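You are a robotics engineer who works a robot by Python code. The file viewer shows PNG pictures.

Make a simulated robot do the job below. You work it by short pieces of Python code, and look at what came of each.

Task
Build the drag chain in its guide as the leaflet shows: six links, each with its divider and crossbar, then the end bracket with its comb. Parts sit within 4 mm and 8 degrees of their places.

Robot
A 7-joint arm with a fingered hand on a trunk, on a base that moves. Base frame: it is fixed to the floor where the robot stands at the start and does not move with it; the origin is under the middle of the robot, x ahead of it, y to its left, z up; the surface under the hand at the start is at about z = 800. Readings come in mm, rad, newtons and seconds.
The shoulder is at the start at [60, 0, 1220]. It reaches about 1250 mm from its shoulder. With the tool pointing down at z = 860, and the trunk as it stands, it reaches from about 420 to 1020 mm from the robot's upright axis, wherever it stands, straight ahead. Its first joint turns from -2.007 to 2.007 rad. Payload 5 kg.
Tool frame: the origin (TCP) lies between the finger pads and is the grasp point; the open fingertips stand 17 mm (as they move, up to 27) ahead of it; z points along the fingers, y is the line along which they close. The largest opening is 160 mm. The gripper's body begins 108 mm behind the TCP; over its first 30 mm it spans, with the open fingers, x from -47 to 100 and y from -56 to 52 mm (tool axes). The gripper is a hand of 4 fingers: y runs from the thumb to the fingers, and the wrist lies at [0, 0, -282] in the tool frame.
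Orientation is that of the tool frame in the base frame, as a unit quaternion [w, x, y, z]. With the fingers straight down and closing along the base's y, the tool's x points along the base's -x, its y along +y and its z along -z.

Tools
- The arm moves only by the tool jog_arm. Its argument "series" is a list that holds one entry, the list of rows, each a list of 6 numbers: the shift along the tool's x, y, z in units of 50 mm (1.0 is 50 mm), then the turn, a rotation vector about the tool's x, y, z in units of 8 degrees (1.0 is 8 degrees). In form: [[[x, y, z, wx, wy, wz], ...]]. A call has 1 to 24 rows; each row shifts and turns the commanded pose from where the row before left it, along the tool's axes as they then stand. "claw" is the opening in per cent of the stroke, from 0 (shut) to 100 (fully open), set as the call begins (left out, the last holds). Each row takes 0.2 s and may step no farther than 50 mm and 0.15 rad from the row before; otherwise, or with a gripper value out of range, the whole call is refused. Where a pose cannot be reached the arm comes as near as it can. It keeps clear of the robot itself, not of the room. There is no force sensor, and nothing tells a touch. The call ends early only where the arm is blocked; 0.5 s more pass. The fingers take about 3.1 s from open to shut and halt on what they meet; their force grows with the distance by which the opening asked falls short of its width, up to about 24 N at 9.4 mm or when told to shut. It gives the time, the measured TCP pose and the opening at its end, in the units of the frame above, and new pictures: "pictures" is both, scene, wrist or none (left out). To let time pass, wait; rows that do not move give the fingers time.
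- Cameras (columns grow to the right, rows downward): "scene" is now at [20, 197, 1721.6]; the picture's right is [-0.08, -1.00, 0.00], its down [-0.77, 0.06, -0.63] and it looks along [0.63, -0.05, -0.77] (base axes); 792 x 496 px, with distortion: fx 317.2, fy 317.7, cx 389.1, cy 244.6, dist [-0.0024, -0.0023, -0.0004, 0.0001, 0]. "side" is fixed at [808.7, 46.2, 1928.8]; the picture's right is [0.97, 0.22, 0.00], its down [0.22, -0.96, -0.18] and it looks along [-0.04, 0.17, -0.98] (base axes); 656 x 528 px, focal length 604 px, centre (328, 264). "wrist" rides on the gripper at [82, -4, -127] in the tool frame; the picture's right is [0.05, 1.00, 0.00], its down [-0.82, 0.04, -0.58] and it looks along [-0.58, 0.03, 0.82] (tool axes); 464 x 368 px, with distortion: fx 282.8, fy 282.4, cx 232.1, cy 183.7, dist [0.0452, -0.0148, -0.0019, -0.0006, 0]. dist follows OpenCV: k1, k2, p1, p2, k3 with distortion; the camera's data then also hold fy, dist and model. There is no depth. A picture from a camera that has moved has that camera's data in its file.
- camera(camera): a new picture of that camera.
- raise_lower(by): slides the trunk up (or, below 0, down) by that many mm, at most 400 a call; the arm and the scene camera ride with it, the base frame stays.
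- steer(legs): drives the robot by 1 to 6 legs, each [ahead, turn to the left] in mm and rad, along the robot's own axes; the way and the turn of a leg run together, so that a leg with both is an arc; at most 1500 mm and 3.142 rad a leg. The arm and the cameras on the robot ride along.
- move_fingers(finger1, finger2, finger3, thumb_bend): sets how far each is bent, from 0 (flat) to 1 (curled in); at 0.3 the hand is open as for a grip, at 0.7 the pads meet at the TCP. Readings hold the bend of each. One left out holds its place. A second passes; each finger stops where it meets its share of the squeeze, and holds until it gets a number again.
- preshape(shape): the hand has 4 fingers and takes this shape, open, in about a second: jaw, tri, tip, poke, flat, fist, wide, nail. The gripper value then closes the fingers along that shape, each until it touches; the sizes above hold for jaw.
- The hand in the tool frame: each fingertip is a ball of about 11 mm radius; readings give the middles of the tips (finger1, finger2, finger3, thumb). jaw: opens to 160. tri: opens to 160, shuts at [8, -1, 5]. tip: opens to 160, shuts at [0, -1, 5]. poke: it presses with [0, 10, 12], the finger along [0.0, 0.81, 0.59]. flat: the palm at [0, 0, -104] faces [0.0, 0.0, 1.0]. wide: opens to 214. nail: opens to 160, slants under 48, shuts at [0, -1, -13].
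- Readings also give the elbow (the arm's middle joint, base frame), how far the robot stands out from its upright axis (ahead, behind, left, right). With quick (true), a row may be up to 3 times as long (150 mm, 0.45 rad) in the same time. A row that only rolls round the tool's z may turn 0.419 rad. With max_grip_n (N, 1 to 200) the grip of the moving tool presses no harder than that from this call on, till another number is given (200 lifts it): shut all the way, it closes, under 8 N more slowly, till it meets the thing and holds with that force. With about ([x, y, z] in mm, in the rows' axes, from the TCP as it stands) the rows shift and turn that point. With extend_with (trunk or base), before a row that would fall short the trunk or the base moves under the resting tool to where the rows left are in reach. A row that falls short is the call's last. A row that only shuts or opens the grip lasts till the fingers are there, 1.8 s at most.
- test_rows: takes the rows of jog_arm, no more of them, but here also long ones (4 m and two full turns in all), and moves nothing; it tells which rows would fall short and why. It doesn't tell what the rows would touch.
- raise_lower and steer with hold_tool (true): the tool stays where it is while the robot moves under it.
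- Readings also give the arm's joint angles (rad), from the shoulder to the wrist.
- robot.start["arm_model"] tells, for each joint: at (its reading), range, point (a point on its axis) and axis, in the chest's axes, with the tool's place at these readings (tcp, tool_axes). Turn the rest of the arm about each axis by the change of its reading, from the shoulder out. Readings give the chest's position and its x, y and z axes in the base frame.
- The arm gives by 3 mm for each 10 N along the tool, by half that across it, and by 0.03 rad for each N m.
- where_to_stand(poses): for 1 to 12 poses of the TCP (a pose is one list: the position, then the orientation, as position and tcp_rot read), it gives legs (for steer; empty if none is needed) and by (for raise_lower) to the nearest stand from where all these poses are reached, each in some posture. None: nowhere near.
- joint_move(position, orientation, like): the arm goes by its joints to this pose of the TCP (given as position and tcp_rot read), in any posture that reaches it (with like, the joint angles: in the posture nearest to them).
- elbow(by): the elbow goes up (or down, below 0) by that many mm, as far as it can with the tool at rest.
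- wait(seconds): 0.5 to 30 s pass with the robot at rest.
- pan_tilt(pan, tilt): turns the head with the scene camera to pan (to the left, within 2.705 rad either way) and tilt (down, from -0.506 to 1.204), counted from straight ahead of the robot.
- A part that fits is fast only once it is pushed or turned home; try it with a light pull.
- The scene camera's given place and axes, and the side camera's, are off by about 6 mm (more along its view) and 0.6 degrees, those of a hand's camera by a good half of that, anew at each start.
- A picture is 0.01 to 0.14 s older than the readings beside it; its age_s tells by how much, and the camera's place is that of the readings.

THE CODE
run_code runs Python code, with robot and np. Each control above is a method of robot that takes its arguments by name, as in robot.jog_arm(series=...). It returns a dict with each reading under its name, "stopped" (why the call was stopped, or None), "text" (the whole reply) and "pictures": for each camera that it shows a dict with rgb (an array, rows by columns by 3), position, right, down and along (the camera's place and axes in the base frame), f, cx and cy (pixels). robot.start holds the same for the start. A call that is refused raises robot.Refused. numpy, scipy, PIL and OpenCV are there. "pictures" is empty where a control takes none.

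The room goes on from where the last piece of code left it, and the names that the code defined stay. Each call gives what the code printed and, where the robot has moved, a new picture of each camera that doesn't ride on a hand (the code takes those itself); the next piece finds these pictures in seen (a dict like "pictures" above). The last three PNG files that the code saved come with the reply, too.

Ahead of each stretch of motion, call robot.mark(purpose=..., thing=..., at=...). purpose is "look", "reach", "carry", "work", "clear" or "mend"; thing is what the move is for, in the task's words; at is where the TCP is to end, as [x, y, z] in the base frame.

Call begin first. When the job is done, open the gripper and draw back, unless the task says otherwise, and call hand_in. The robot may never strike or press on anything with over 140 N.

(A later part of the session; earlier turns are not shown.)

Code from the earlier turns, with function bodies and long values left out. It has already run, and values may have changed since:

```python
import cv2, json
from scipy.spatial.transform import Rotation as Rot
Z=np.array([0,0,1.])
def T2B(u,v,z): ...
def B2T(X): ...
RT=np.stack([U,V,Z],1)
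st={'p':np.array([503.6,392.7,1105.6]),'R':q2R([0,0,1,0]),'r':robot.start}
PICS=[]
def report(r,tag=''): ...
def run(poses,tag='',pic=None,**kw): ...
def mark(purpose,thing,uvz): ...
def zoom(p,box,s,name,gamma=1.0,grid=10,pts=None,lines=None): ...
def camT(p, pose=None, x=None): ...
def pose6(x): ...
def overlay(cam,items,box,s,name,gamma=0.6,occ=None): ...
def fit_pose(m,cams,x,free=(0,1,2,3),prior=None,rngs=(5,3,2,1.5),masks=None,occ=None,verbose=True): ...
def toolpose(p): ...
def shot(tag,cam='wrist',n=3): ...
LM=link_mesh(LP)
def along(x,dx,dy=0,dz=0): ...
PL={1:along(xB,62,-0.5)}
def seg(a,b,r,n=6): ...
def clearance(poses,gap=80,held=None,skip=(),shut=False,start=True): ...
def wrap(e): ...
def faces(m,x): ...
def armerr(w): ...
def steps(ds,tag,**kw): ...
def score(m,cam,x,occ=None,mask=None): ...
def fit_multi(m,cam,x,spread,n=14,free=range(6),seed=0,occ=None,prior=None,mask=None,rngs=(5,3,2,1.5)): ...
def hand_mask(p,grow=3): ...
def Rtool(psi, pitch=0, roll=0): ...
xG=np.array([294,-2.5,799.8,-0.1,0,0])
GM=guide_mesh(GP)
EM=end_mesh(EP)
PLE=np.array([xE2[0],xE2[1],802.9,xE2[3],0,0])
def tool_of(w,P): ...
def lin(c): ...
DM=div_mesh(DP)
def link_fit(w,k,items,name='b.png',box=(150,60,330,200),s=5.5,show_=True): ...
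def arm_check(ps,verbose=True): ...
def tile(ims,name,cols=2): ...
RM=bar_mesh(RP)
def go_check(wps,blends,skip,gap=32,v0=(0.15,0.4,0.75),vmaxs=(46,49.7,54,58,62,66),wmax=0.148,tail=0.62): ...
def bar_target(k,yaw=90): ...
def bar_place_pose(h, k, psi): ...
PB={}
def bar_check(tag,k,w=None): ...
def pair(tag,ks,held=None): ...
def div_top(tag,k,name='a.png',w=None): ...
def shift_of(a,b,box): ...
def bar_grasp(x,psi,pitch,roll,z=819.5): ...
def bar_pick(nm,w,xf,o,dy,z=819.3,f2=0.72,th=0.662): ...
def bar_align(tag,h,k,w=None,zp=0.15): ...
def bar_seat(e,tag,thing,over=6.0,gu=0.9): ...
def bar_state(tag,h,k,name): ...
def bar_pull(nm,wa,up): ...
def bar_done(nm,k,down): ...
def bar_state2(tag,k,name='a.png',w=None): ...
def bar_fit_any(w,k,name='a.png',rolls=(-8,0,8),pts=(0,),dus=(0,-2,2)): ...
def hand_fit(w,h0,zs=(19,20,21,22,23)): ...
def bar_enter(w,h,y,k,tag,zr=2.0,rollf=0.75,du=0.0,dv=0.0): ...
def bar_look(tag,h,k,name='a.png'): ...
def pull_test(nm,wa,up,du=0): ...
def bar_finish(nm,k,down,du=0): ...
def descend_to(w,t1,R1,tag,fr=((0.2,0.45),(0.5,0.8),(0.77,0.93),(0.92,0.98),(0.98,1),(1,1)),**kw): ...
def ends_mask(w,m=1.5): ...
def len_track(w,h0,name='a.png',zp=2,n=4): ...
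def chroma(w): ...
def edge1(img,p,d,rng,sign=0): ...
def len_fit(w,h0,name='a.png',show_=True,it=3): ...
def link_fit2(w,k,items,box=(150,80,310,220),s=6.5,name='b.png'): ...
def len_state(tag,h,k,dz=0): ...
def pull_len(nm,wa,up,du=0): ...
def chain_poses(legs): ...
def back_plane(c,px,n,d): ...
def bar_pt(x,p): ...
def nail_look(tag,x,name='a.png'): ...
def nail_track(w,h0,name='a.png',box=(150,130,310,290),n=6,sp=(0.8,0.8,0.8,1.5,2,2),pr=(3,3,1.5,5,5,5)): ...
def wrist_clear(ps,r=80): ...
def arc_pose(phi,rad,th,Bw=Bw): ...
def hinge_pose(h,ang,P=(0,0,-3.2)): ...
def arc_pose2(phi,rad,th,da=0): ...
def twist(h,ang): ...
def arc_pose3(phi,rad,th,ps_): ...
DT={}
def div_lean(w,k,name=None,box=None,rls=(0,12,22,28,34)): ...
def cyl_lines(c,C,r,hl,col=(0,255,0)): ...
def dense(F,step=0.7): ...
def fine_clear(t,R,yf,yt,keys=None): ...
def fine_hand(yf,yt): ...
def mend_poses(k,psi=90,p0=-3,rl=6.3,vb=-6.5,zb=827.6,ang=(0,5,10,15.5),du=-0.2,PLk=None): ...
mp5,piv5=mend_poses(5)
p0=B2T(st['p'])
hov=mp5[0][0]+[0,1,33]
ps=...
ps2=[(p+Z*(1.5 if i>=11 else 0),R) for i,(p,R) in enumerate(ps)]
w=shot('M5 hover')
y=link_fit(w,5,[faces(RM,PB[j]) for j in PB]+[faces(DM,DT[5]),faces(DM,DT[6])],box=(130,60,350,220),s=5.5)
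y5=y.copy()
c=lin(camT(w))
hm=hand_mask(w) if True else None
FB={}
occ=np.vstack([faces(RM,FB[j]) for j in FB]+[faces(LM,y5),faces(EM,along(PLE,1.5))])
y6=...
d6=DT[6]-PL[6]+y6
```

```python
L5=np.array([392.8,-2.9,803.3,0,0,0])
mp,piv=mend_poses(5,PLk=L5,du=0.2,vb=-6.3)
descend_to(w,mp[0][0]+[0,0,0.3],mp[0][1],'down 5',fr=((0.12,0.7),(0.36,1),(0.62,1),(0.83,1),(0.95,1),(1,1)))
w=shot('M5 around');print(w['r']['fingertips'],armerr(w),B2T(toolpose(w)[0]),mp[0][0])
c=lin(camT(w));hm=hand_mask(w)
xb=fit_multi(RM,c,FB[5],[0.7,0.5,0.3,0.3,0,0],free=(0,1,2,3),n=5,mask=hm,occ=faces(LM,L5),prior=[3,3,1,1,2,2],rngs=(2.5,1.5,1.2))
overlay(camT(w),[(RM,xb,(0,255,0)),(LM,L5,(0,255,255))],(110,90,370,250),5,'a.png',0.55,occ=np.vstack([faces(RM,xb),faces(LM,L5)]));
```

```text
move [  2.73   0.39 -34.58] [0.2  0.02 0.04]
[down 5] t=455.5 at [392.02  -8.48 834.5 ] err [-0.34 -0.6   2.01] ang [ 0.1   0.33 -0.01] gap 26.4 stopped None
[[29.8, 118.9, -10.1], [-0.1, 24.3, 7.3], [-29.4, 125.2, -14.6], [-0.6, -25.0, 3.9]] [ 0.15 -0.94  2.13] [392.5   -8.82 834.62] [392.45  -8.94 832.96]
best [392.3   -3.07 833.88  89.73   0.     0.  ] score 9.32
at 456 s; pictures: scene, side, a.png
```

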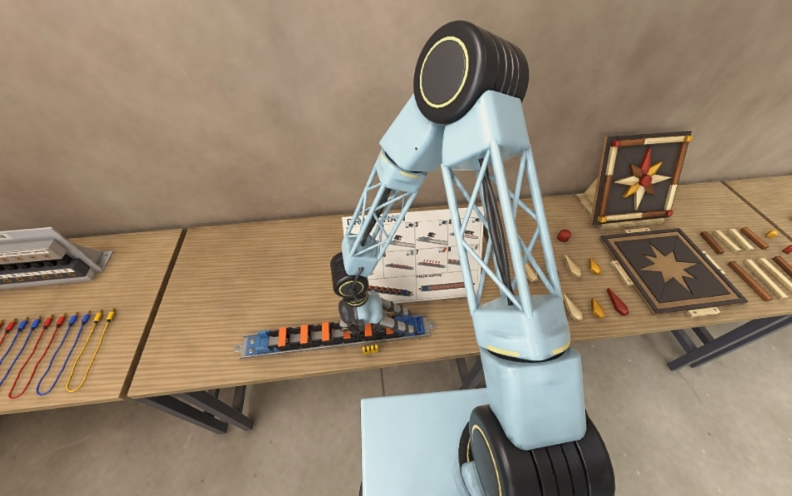

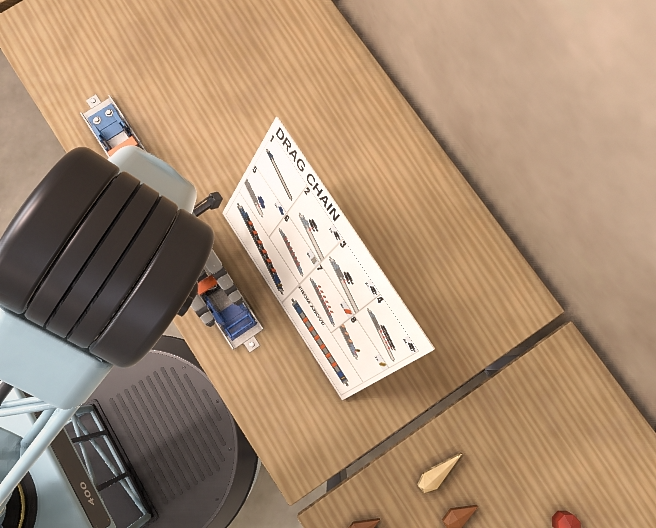

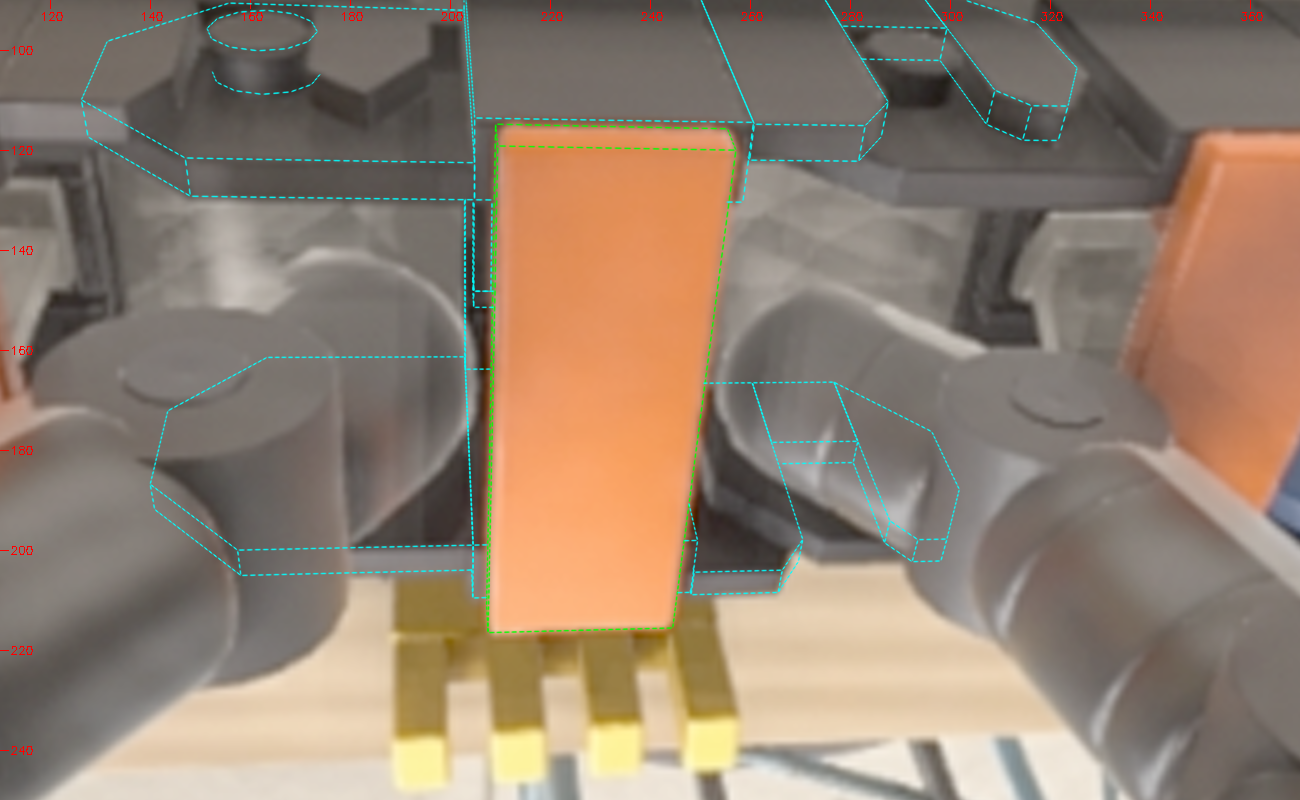

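```python
r=robot.move_fingers(finger1=0,finger2=0.70,finger3=0,thumb_bend=0.69);report(r,'pinch 5');print(r['bend'],r['fingertips'])
w=shot('M5 pinch');print(armerr(w),B2T(toolpose(w)[0]))
c=lin(camT(w));hm=hand_mask(w)
xb=fit_multi(RM,c,xb,[0.5,0.5,0.3,0.3,0,0],free=(0,1,2,3),n=5,mask=hm,occ=faces(LM,L5),prior=[3,3,1,1,2,2],rngs=(2.5,1.5,1.2))
zoom(w,(110,90,370,250),5,'a.png',0.55,20);
```

```text
[pinch 5] t=456.8 at [392.08  -8.83 832.8 ] err [-0.28 -0.95  0.31] ang [ 0.03 -0.14 -0.11] gap 137.5 stopped None
[0.01, 0.64, 0.01, 0.66] [[29.5, 125.2, -15.9], [0.4, 21.8, 6.9], [-29.7, 123.9, -13.8], [0.7, -22.1, 5.0]]
[ 0.38 -1.45  0.62] [392.73  -9.33 833.11]
best [392.52  -3.38 834.16  89.49   0.     0.  ] score 9.65
at 457 s; pictures: scene, side, a.png
```

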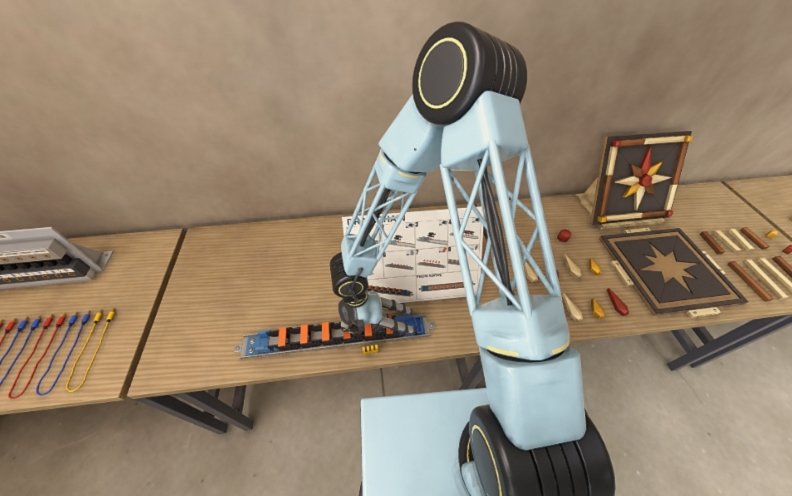

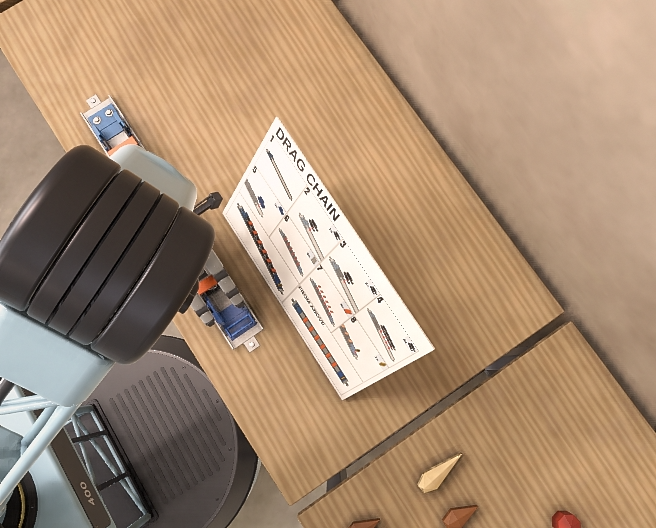

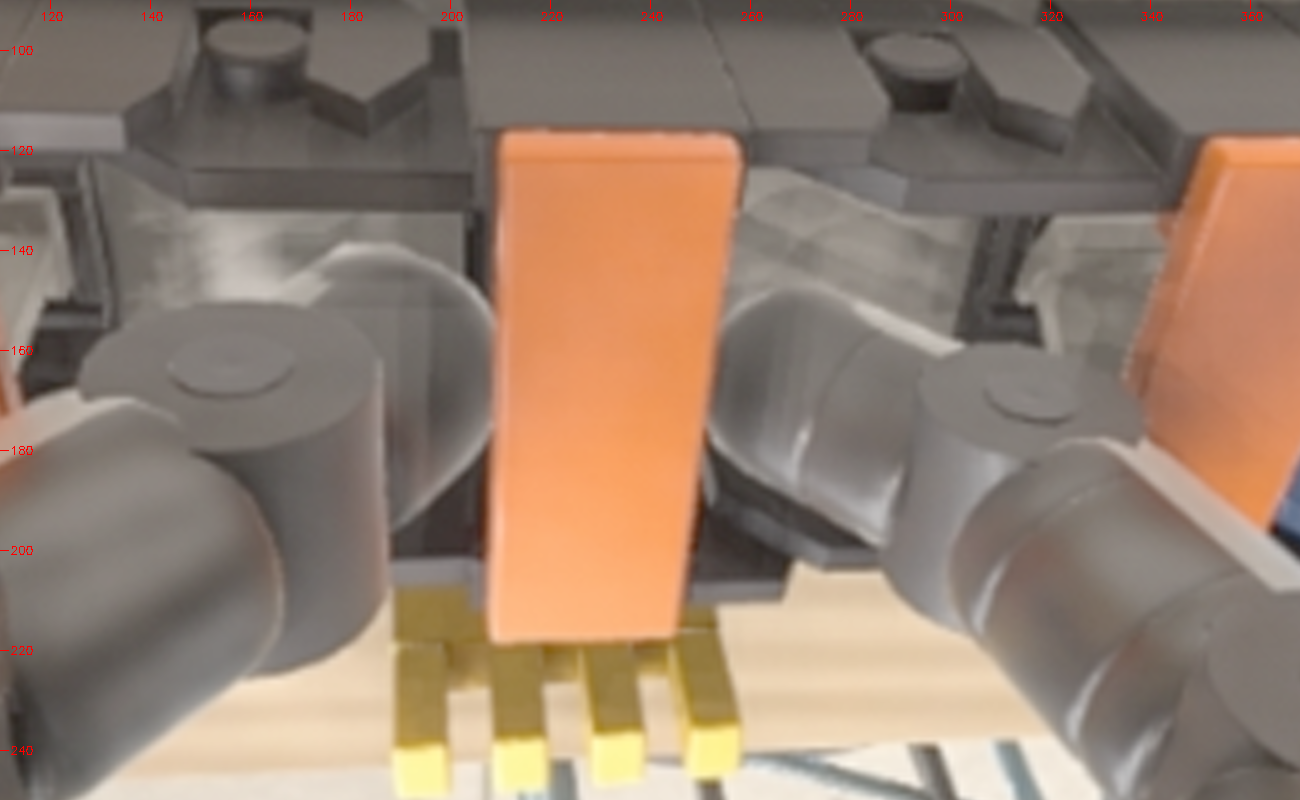

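```python
rr=robot.camera(camera='wrist');print({k:v for k,v in rr.items() if k not in('pictures',)})
w2=shot('M5 pinch b')
tile([zoom(w,(150,110,350,240),5,None,0.5,20),zoom(w2,(150,110,350,240),5,None,0.5,20)],'a.png',1)
t,R=toolpose(w);t=B2T(t)-(xb[:3]-PB[5][:3]);print(t,fine_clear(t,R,21.8,-22.1))
Rt=RT.T@R
for ft in w['r']['fingertips']: print((t+Rt@ft-PL[5][:3]).round(1))
```

```text
{'stopped': None, 'text': 'taken', 'taken': ''}
[390.58  -8.98 831.15] {'thumb': '1.7 link5', 'tj': '0.7 link5', 'finger': '3.5 bar6', 'fj': '3.5 bar6', 'idle': '7.4 bracket'}
[122.9  24.7  56.5]
[22.6 -5.8 23.8]
[121.7 -34.5  57.1]
[-21.2  -5.6  20.8]
at 457 s; pictures: a.png
```

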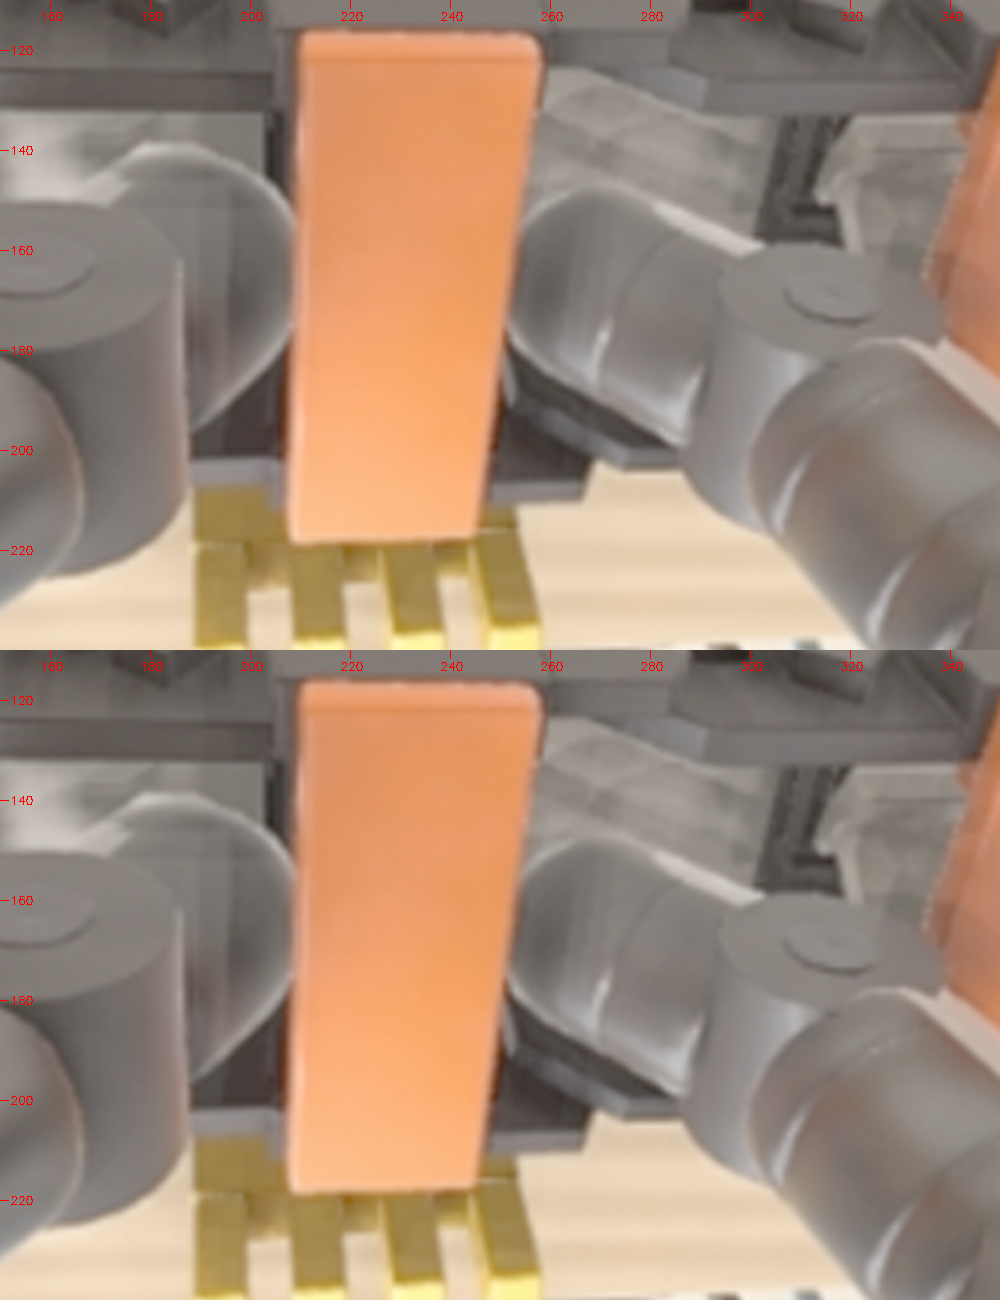

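```python
steps([(0,-0.6,1.5)],'up a little')
r=robot.move_fingers(finger2=0.75,thumb_bend=0.72);report(r,'pinch 5');print(r['bend'],r['fingertips'])
w=shot('M5 pinch2');print(armerr(w),B2T(toolpose(w)[0]))
c=lin(camT(w));hm=hand_mask(w)
xb=fit_multi(RM,c,xb,[0.5,0.5,0.3,0.3,0,0],free=(0,1,2,3),n=5,mask=hm,occ=faces(LM,L5),prior=[3,3,1,1,2,2],rngs=(2.5,1.5,1.2))
zoom(w,(110,90,370,250),5,'a.png',0.55,20)
t,R=toolpose(w);t=B2T(t)-(xb[:3]-PB[5][:3]);ft=w['r']['fingertips'];print(t,fine_clear(t,R,ft[1][1],ft[3][1]))
Rt=RT.T@R
for f in ft: print((t+Rt@f-PL[5][:3]).round(1))
```

```text
[up a little] t=457.6 at [393.11  -9.64 834.  ] err [ 0.76 -1.16  0.01] ang [ 0.03 -0.14 -0.11] gap 137.2 stopped None
[pinch 5] t=458.7 at [393.4   -9.65 833.6 ] err [ 1.04 -1.17 -0.39] ang [ 0.03 -0.14 -0.11] gap 130.0 stopped None
[0.0, 0.65, 0.01, 0.68] [[30.2, 124.5, -14.7], [-0.4, 19.2, 6.2], [-29.7, 123.9, -13.8], [-0.4, -14.9, 4.1]]
[ 0.87 -2.02 -0.16] [393.22 -10.5  833.82]
best [393.57  -3.64 833.37  89.57   0.     0.  ] score 5.18
[390.02  -9.89 832.65] {'thumb': '-2.1 bar5', 'tj': '0.2 link5', 'finger': '2.9 link6', 'fj': '4.0 link6', 'idle': '8.9 bracket'}
[121.8  24.6  56.6]
[19.4 -7.5 25.7]
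[121.2 -35.2  58.6]
[-14.7  -7.5  24. ]
at 459 s; pictures: scene, side, a.png
```

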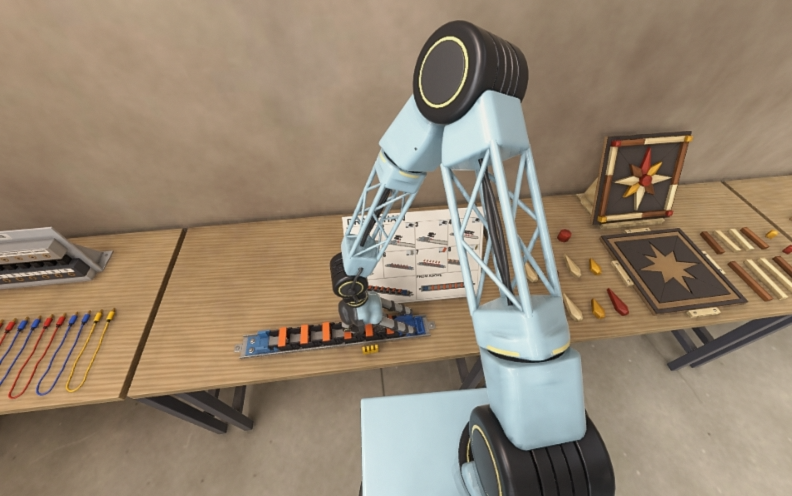

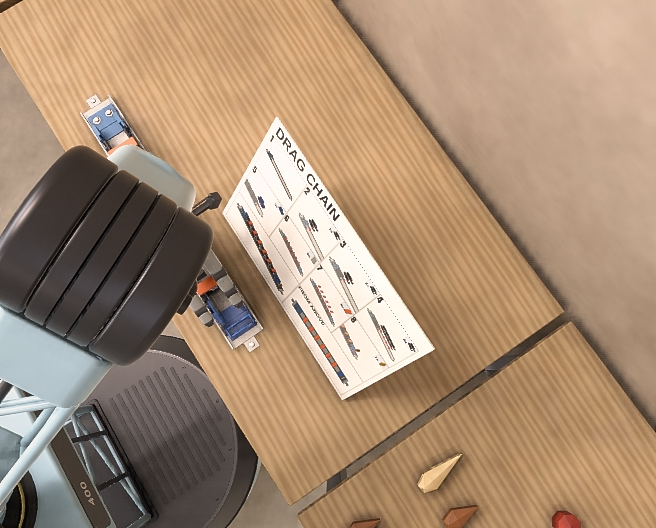

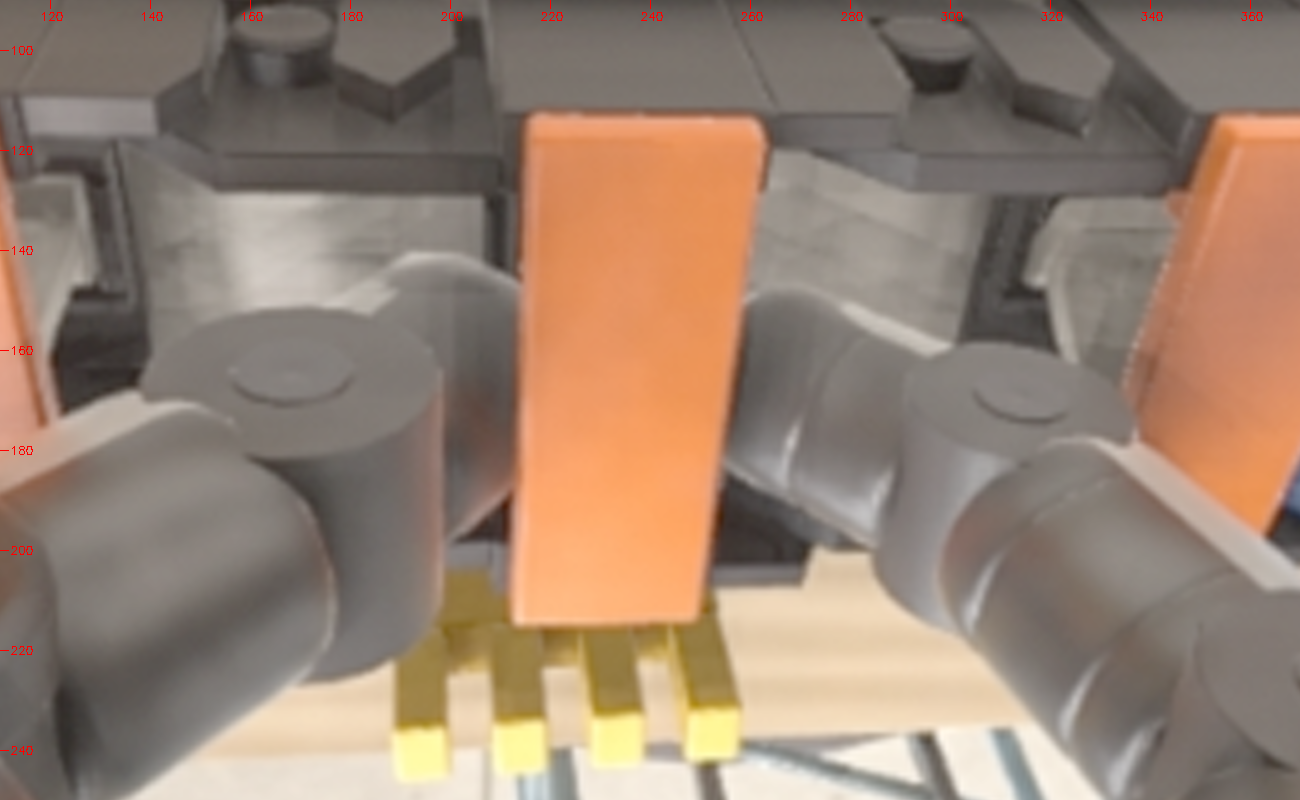

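```python
x0=xb.copy();x0[0]+=2
xb=fit_multi(RM,c,x0,[0.8,0.5,0.3,0.3,0,0],free=(0,1,2,3),n=7,mask=hm,occ=faces(LM,along(L5,2.5)),prior=[3,3,1,1,2,2],rngs=(2.5,1.5,1.2))
t,R=toolpose(w);t=B2T(t)-(xb[:3]-PB[5][:3]);ft=w['r']['fingertips'];print(t,fine_clear(t,R,ft[1][1],ft[3][1]))
Rt=RT.T@R
for f in ft: print((t+Rt@f-PL[5][:3]).round(1))
L5b=np.r_[xb[:3]-[0,0,29.3],0,0,0]
overlay(camT(w),[(RM,xb,(0,255,0)),(LM,L5b,(0,255,255))],(110,90,370,250),5,'a.png',0.55,occ=np.vstack([faces(RM,xb),faces(LM,L5b)]))
tile([zoom(PICS[-4],(0,60,464,260),2.8,None,0.55,20),zoom(w,(0,60,464,260),2.8,None,0.55,20)],'b.png',1);print(PICS[-4]['tag'])
```

```text
best [395.46  -3.71 833.28  89.89   0.     0.  ] score 9.13
[388.13  -9.81 832.74] {'thumb': '-0.5 bar5', 'tj': '0.2 link5', 'finger': '1.6 bar5', 'fj': '4.1 link6', 'idle': '8.9 bracket'}
[119.9  24.7  56.7]
[17.5 -7.4 25.8]
[119.4 -35.2  58.7]
[-16.6  -7.5  24.1]
M5 around
at 459 s; pictures: a.png, b.png
```

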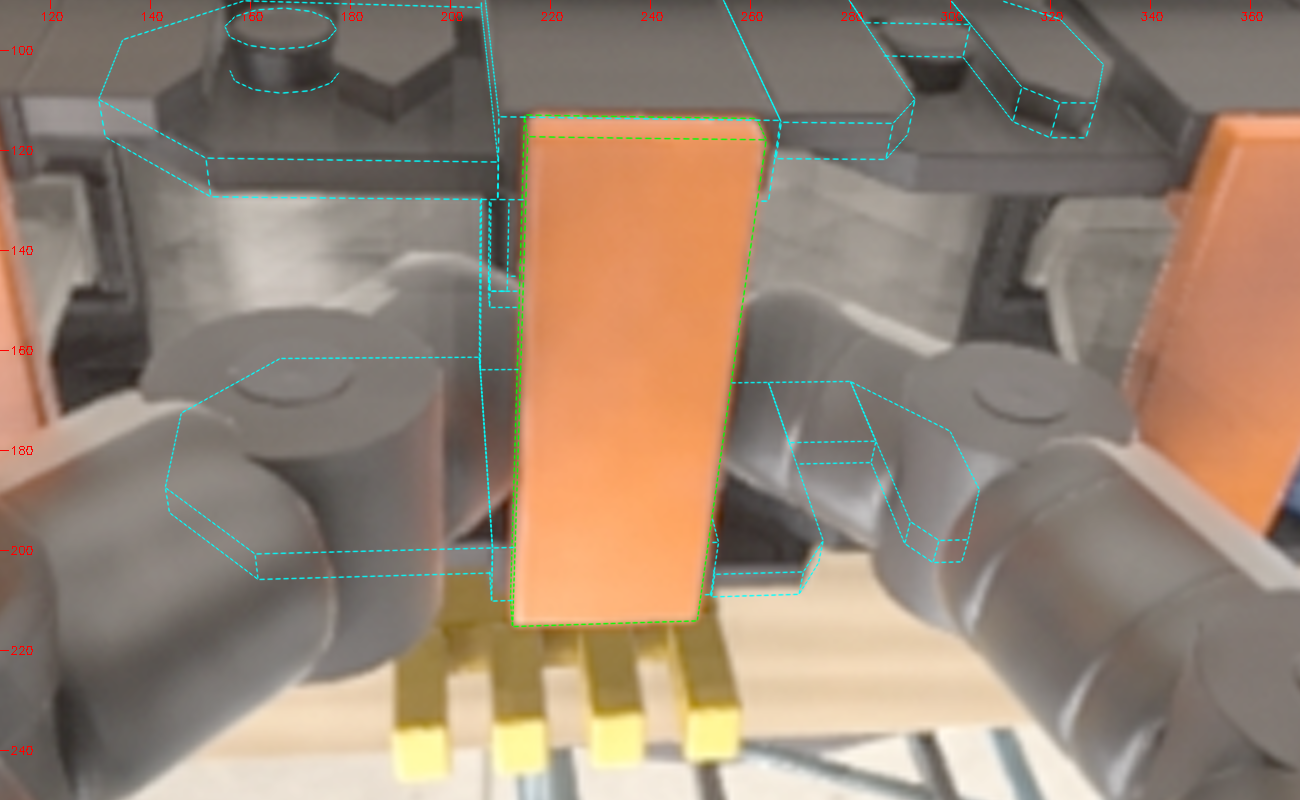

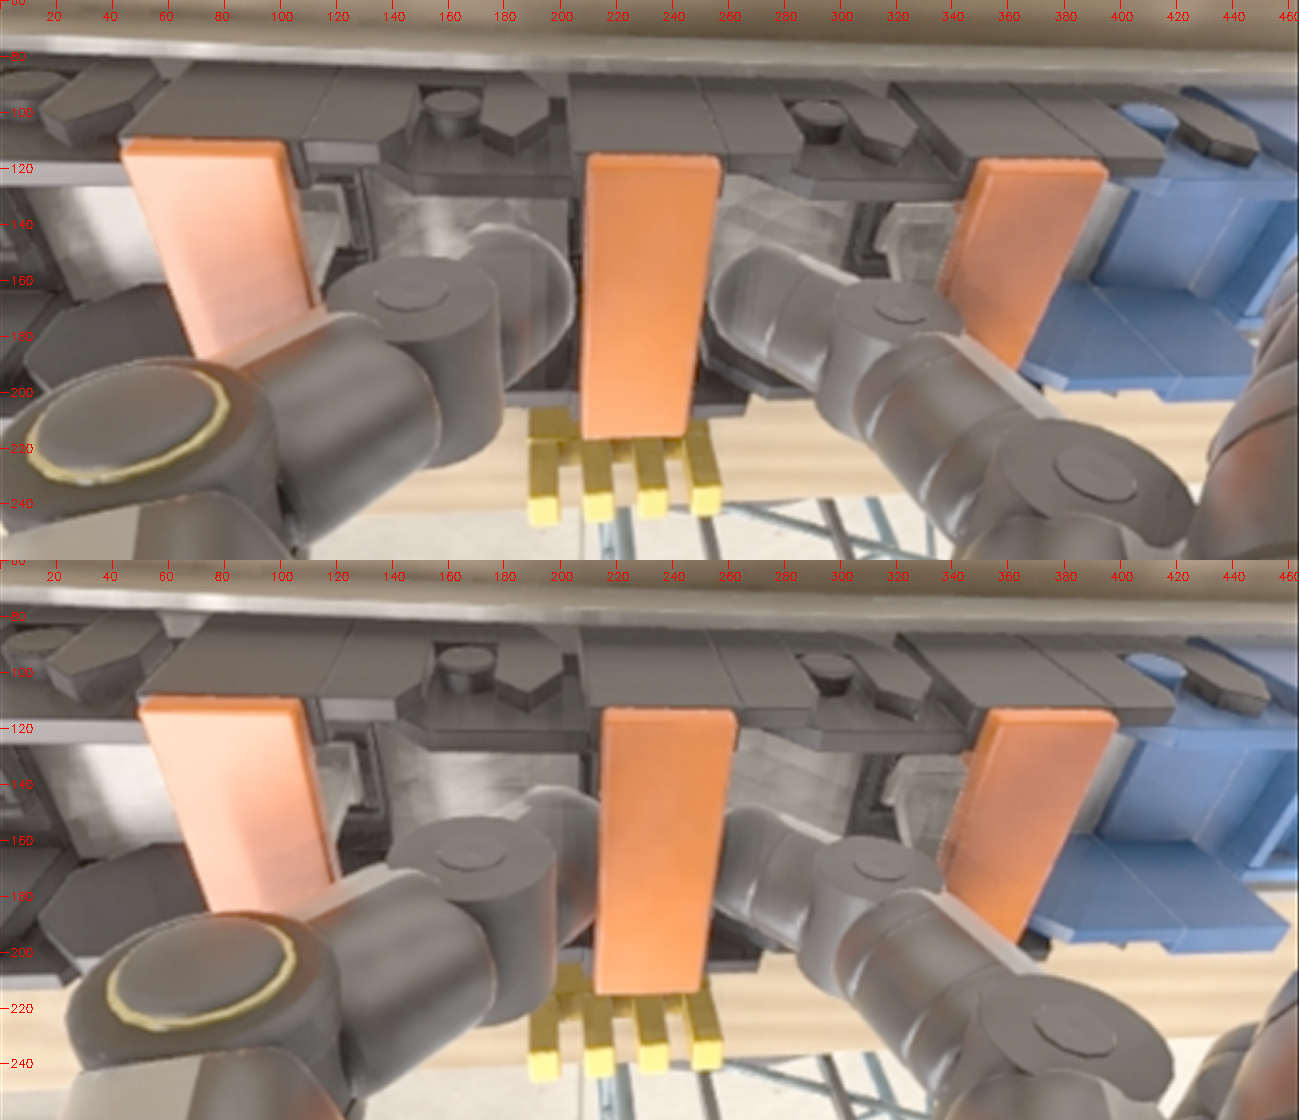

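```python
ims=[zoom(p,(130,125,350,225),6,None,0.5,10) for p in (PICS[96],PICS[82],w)]
for im in ims:
    for x in(160,170,300,310,320): cv2.line(im,(int((x-130)*6),150),(int((x-130)*6),330),(0,255,0),1)
tile(ims,'a.png',1)
```

```text
at 459 s; pictures: a.png
```

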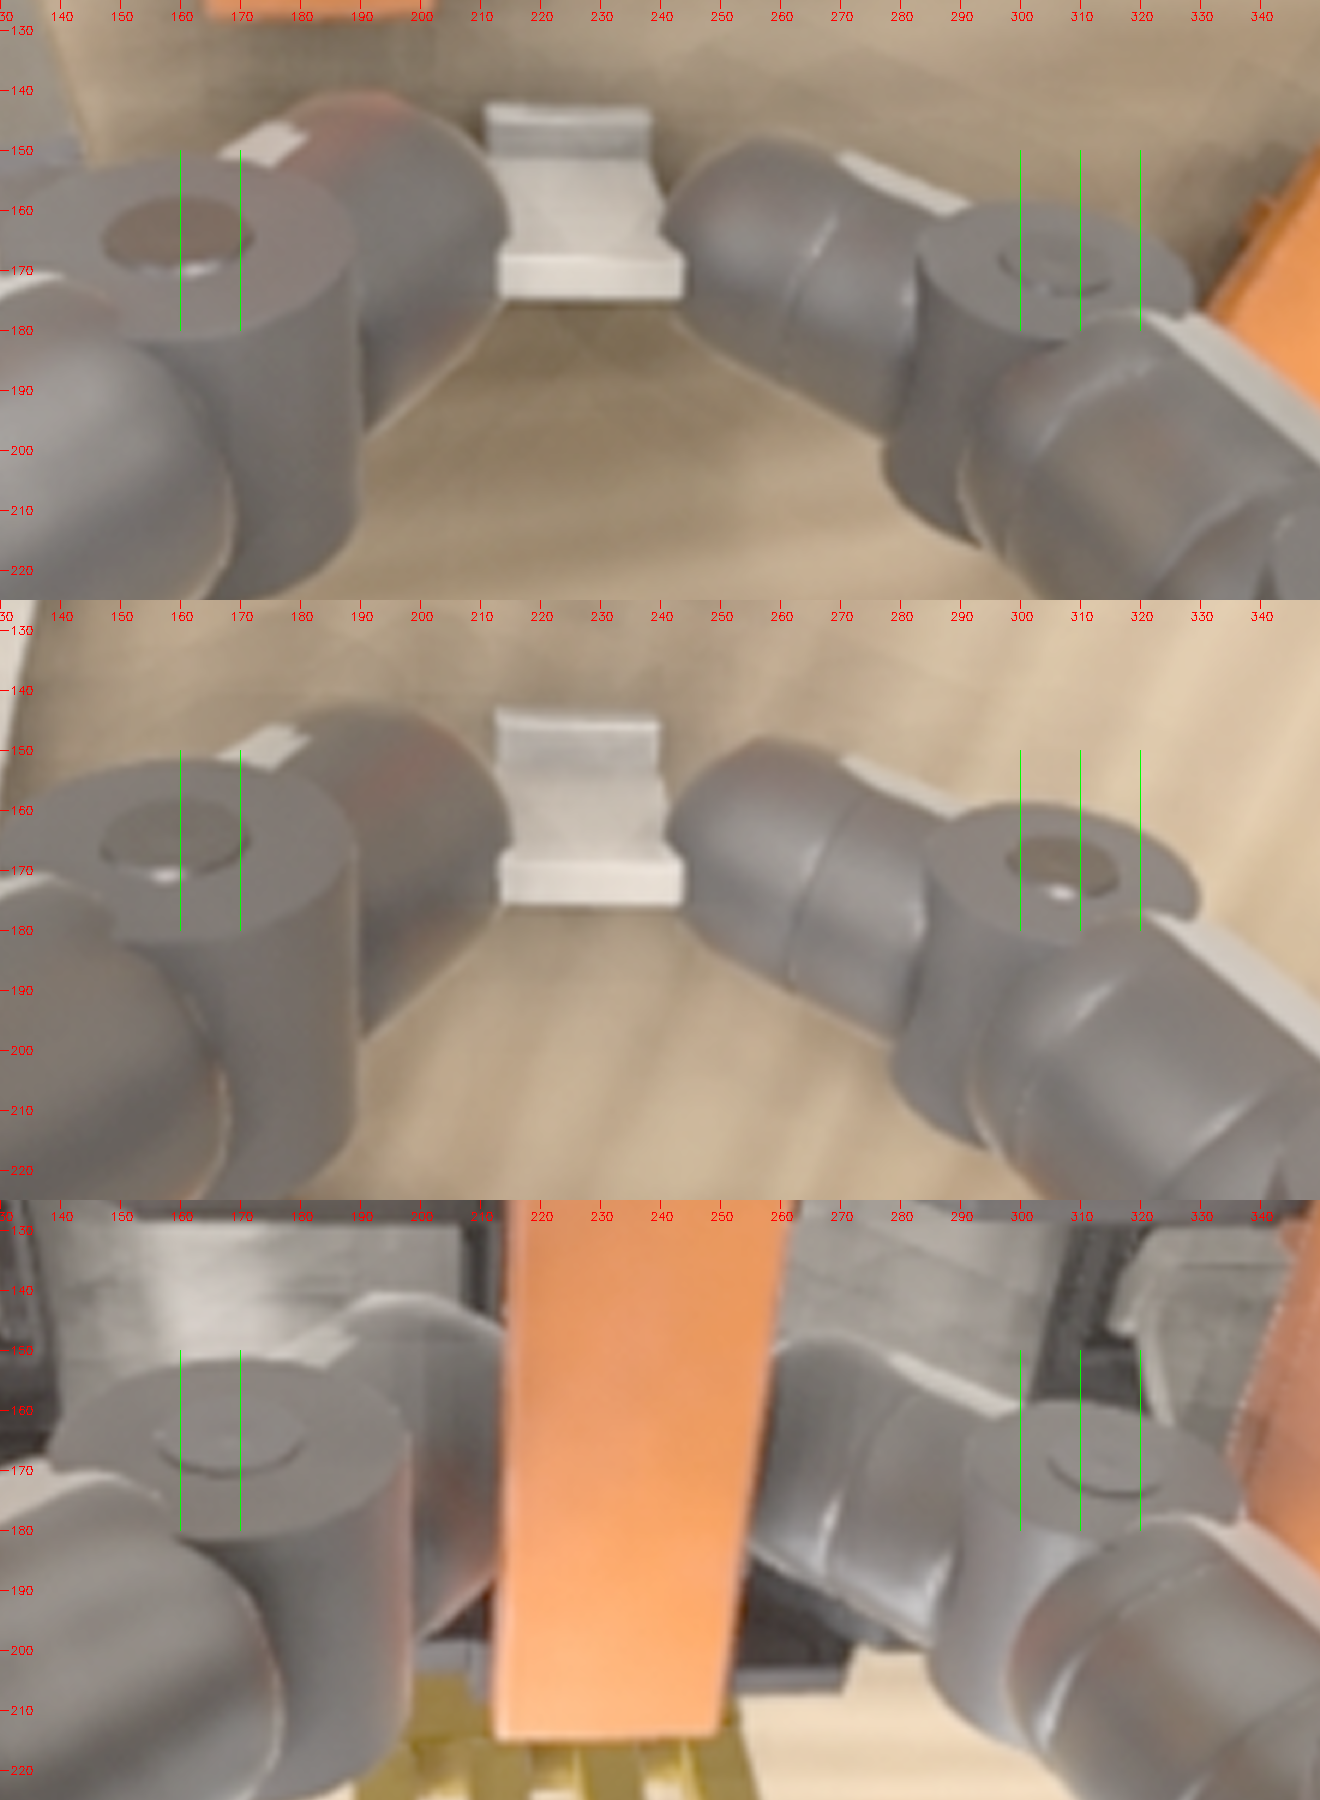

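```python
def swing(w,Lk,total=16.0,extra=1.0,du=-0.5,tag='swing'):
    t,R=toolpose(w);t=B2T(t);piv=Lk[:3]+[0,-5,4.6];p0=B2T(st['p']);R0=st['R'].copy();ps=[]
    for f in(0.1,0.27,0.48,0.69,0.87,0.97,1):
        Q=Rot.from_rotvec([-np.radians(total*f),0,0]).as_matrix();d=piv+Q@(t-piv)-t+np.array([du*min(1,3*f),extra*f,-0.2*f])
        ps.append((T2B(*(p0+d)),RT@Q@RT.T@R0))
    print('end shift',d.round(1),clearance(ps,gap=16,skip=('chain',)));arm_check(ps)
    return ps
ps=swing(w,L5b)
mark('mend','divider of link 5',B2T(ps[-1][0]))
run(ps,'swing 5')
w=shot('M5 swung');print(w['r']['fingertips'],armerr(w),B2T(toolpose(w)[0]))
c=lin(camT(w));hm=hand_mask(w)
xb=fit_multi(RM,c,xb,[0.8,0.8,0.5,0.3,0,0],free=(0,1,2,3),n=7,mask=hm,occ=faces(LM,L5b),prior=[3,3,1.5,1,2,2],rngs=(2.5,1.5,1.2))
t,R=toolpose(w);t=B2T(t)-(xb[:3]-PB[5][:3]);ft=w['r']['fingertips'];print(t,fine_clear(t,R,ft[1][1],ft[3][1]))
Rt=RT.T@R
for f in ft: print((t+Rt@f-PL[5][:3]).round(1))
zoom(w,(0,60,464,260),3,'a.png',0.55,20);
```

```text
end shift [-0.5  8.  -0.7] {'leaflet': (14.1, 7, [84.0, -4.0, -135.0]), 'table': (14.4, 7, [0.0, -20.0, 4.0]), 'forearm': (88.2, 7, None)}
forearm (88.2, 6) end q [ 0.12  1.    0.75  2.12  2.27 -0.8  -0.36] margin [1.83 1.16 1.81 0.28 0.59 1.2  2.64] min|j6| 0.55 max step [0.05 0.04 0.04 0.04 0.08 0.06 0.1 ] elbow [ 642.   50. 1464.]
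[swing 5] t=460.4 at [392.07  -2.39 833.5 ] err [ 0.21 -1.94  0.2 ] ang [ 0.13 -0.01  0.07] gap 129.3 stopped None
[[30.2, 124.5, -14.7], [-0.4, 19.2, 6.2], [-29.7, 123.9, -13.8], [-0.4, -14.9, 4.1]] [ 0.36 -2.98  0.36] [392.21  -3.43 833.66]
best [394.61   0.29 834.76  89.88   0.     0.  ] score 9.98
[387.98  -6.75 831.1 ] {'thumb': '0.5 bar5', 'tj': '4.6 link5', 'finger': '2.5 bar5', 'fj': '6.1 bar6', 'idle': '-1.6 bracket'}
[119.7  34.1  45.2]
[17.4 -5.4 24.5]
[119.3 -23.   63.5]
[-16.8  -5.9  22.9]
at 460 s; pictures: scene, side, a.png
```

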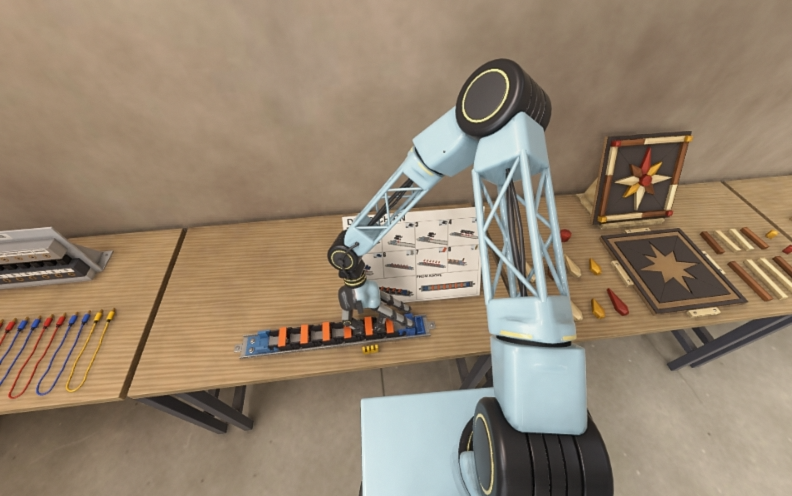

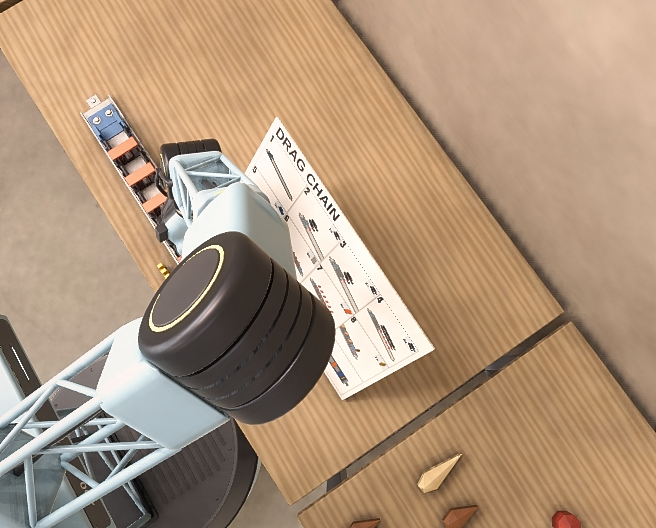

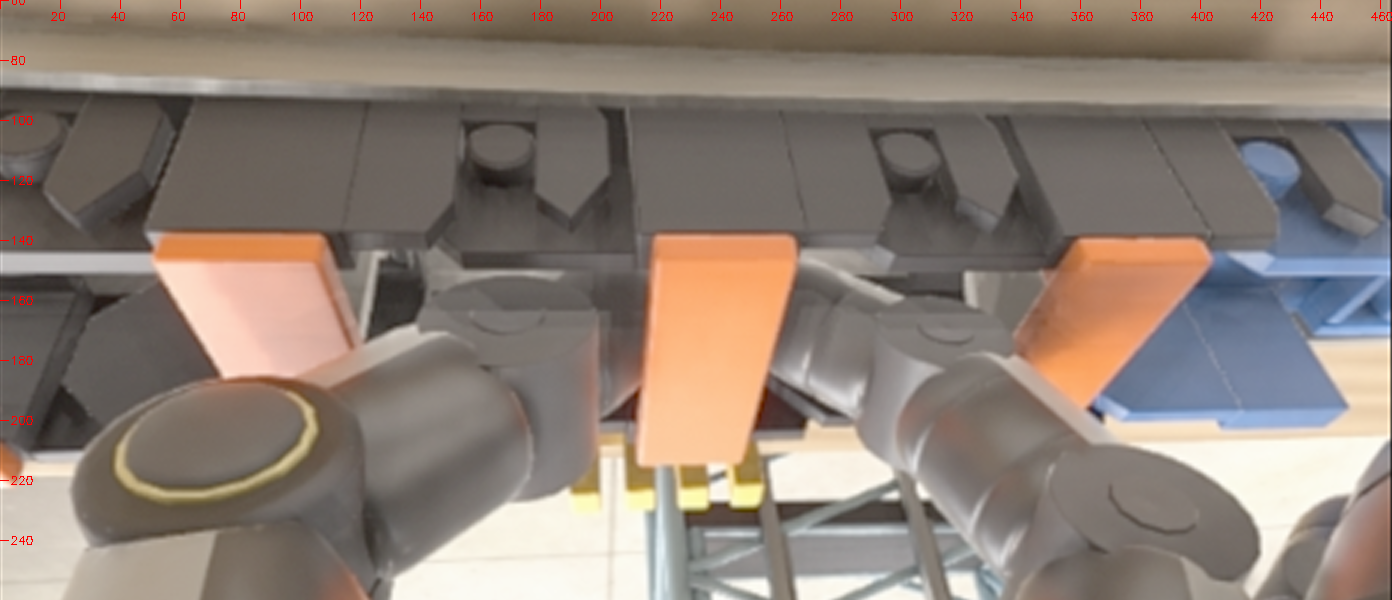

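```python
print(xG, np.unique(GM.E.reshape(-1,3)[:,1].round(1)),np.unique(GM.E.reshape(-1,3)[:,2].round(1)))
xb2=fit_pose(RM,[c],xb,free=(0,1,2,3,4),prior=[3,3,2,1,8,2],occ=faces(LM,along(L5b,-0.8,4,1.5)),rngs=(2,1.5,1.2),masks=[hm],verbose=False);print(xb2,score(RM,c,xb2,None,hm))
res={}
for k,u0 in((4,333.0),(5,394.6),(6,457.0)):
    best=None
    for rl in(0,-3,-6):
        for dv in(-2.5,-1,0.5):
            x0=np.array([u0,dv,803.6-rl*0.45,0,0,rl]);occ=np.vstack([faces(LM,along(x0,d)) for d in(-62,62)]+[faces(RM,np.r_[along(x0,0,0,29.3)[:3],90,-rl*0,0])]+[faces(GM,xG)])
            y_=fit_pose(LM,[camT(w)],x0,free=(0,1,2,3,5),prior=[3,3,1.5,1,1,5],occ=occ,rngs=(2.5,1.5,1.2),masks=[hm],verbose=False);s_=score(LM,camT(w),y_,occ,hm)
            if best is None or s_>best[0]: best=(s_,y_)
    res[k]=best[1];print(k,best)
overlay(camT(w),[(LM,res[k],(0,255,255)) for k in res]+[(RM,xb2,(0,255,0)),(GM,xG,(255,0,255))],(0,70,464,230),3.4,'a.png',0.55,occ=np.vstack([faces(LM,res[k]) for k in res]+[faces(GM,xG)]));
```

```text
[294.   -2.5 799.8  -0.1   0.    0. ] [-34. -31.  31.  34.] [ 0.  3. 12.]
[394.6    0.34 834.8   89.88  -0.01   0.  ] 10.023382419145515
4 (5.126571360154458, array([332.65,  -0.52, 803.79,   0.05,   0.  ,   0.76]))
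5 (5.108005324646712, array([395.22,  -0.48, 803.95,   0.74,   0.  ,   0.3 ]))
6 (4.18769840289184, array([457.64,  -2.2 , 803.35,  -0.34,   0.  ,  -0.19]))
at 460 s; pictures: a.png
```

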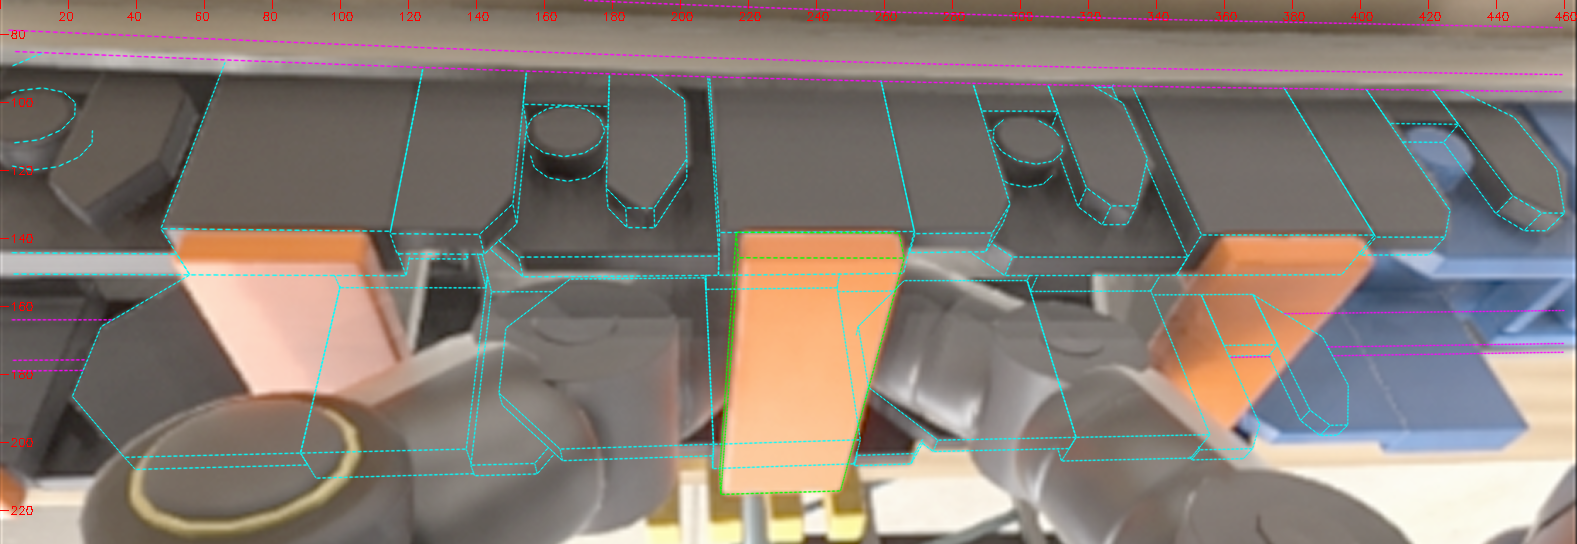

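```python
mark('mend','divider of link 5',B2T(st['p'])+[0,3.7,-0.3])
steps([(0,0.9,-0.1),(0,2.2,-0.2),(0,3.2,-0.3),(0,3.7,-0.3)],'further')
w=shot('M5 further');print(w['r']['fingertips'],armerr(w),B2T(toolpose(w)[0]))
c=lin(camT(w));hm=hand_mask(w)
xb=fit_multi(RM,c,xb,[0.8,0.8,0.5,0.3,0,0],free=(0,1,2,3),n=7,mask=hm,occ=faces(LM,res[5]),prior=[3,3,1.5,1,2,2],rngs=(2.5,1.5,1.2))
t,R=toolpose(w);t=B2T(t)-(xb[:3]-PB[5][:3]);ft=w['r']['fingertips'];print(t,fine_clear(t,R,ft[1][1],ft[3][1]))
Rt=RT.T@R
for f in ft: print((t+Rt@f-PL[5][:3]).round(1))
tile([zoom(PICS[-2],(0,70,464,240),3,None,0.55,20),zoom(w,(0,70,464,240),3,None,0.55,20)],'a.png',1)
```

```text
[further] t=461.6 at [391.5    2.15 832.7 ] err [-0.35 -1.1  -0.3 ] ang [-0.08  0.07  0.04] gap 128.7 stopped None
[[30.2, 124.5, -14.7], [0.2, 18.7, 6.5], [-29.7, 123.9, -13.8], [0.1, -13.7, 3.4]] [-0.11 -1.81  0.02] [391.74   1.44 833.02]
best [394.73  -0.53 834.32  89.8    0.     0.  ] score 10.79
[387.39  -1.05 830.9 ] {'thumb': '0.0 bar5', 'tj': '1.2 link5', 'finger': '1.9 bar5', 'fj': '3.7 link6', 'idle': '1.6 bracket'}
[119.2  39.8  44.8]
[16.3  0.7 23.7]
[118.7 -17.2  63.3]
[-16.2   0.5  23.4]
at 462 s; pictures: scene, side, a.png
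```

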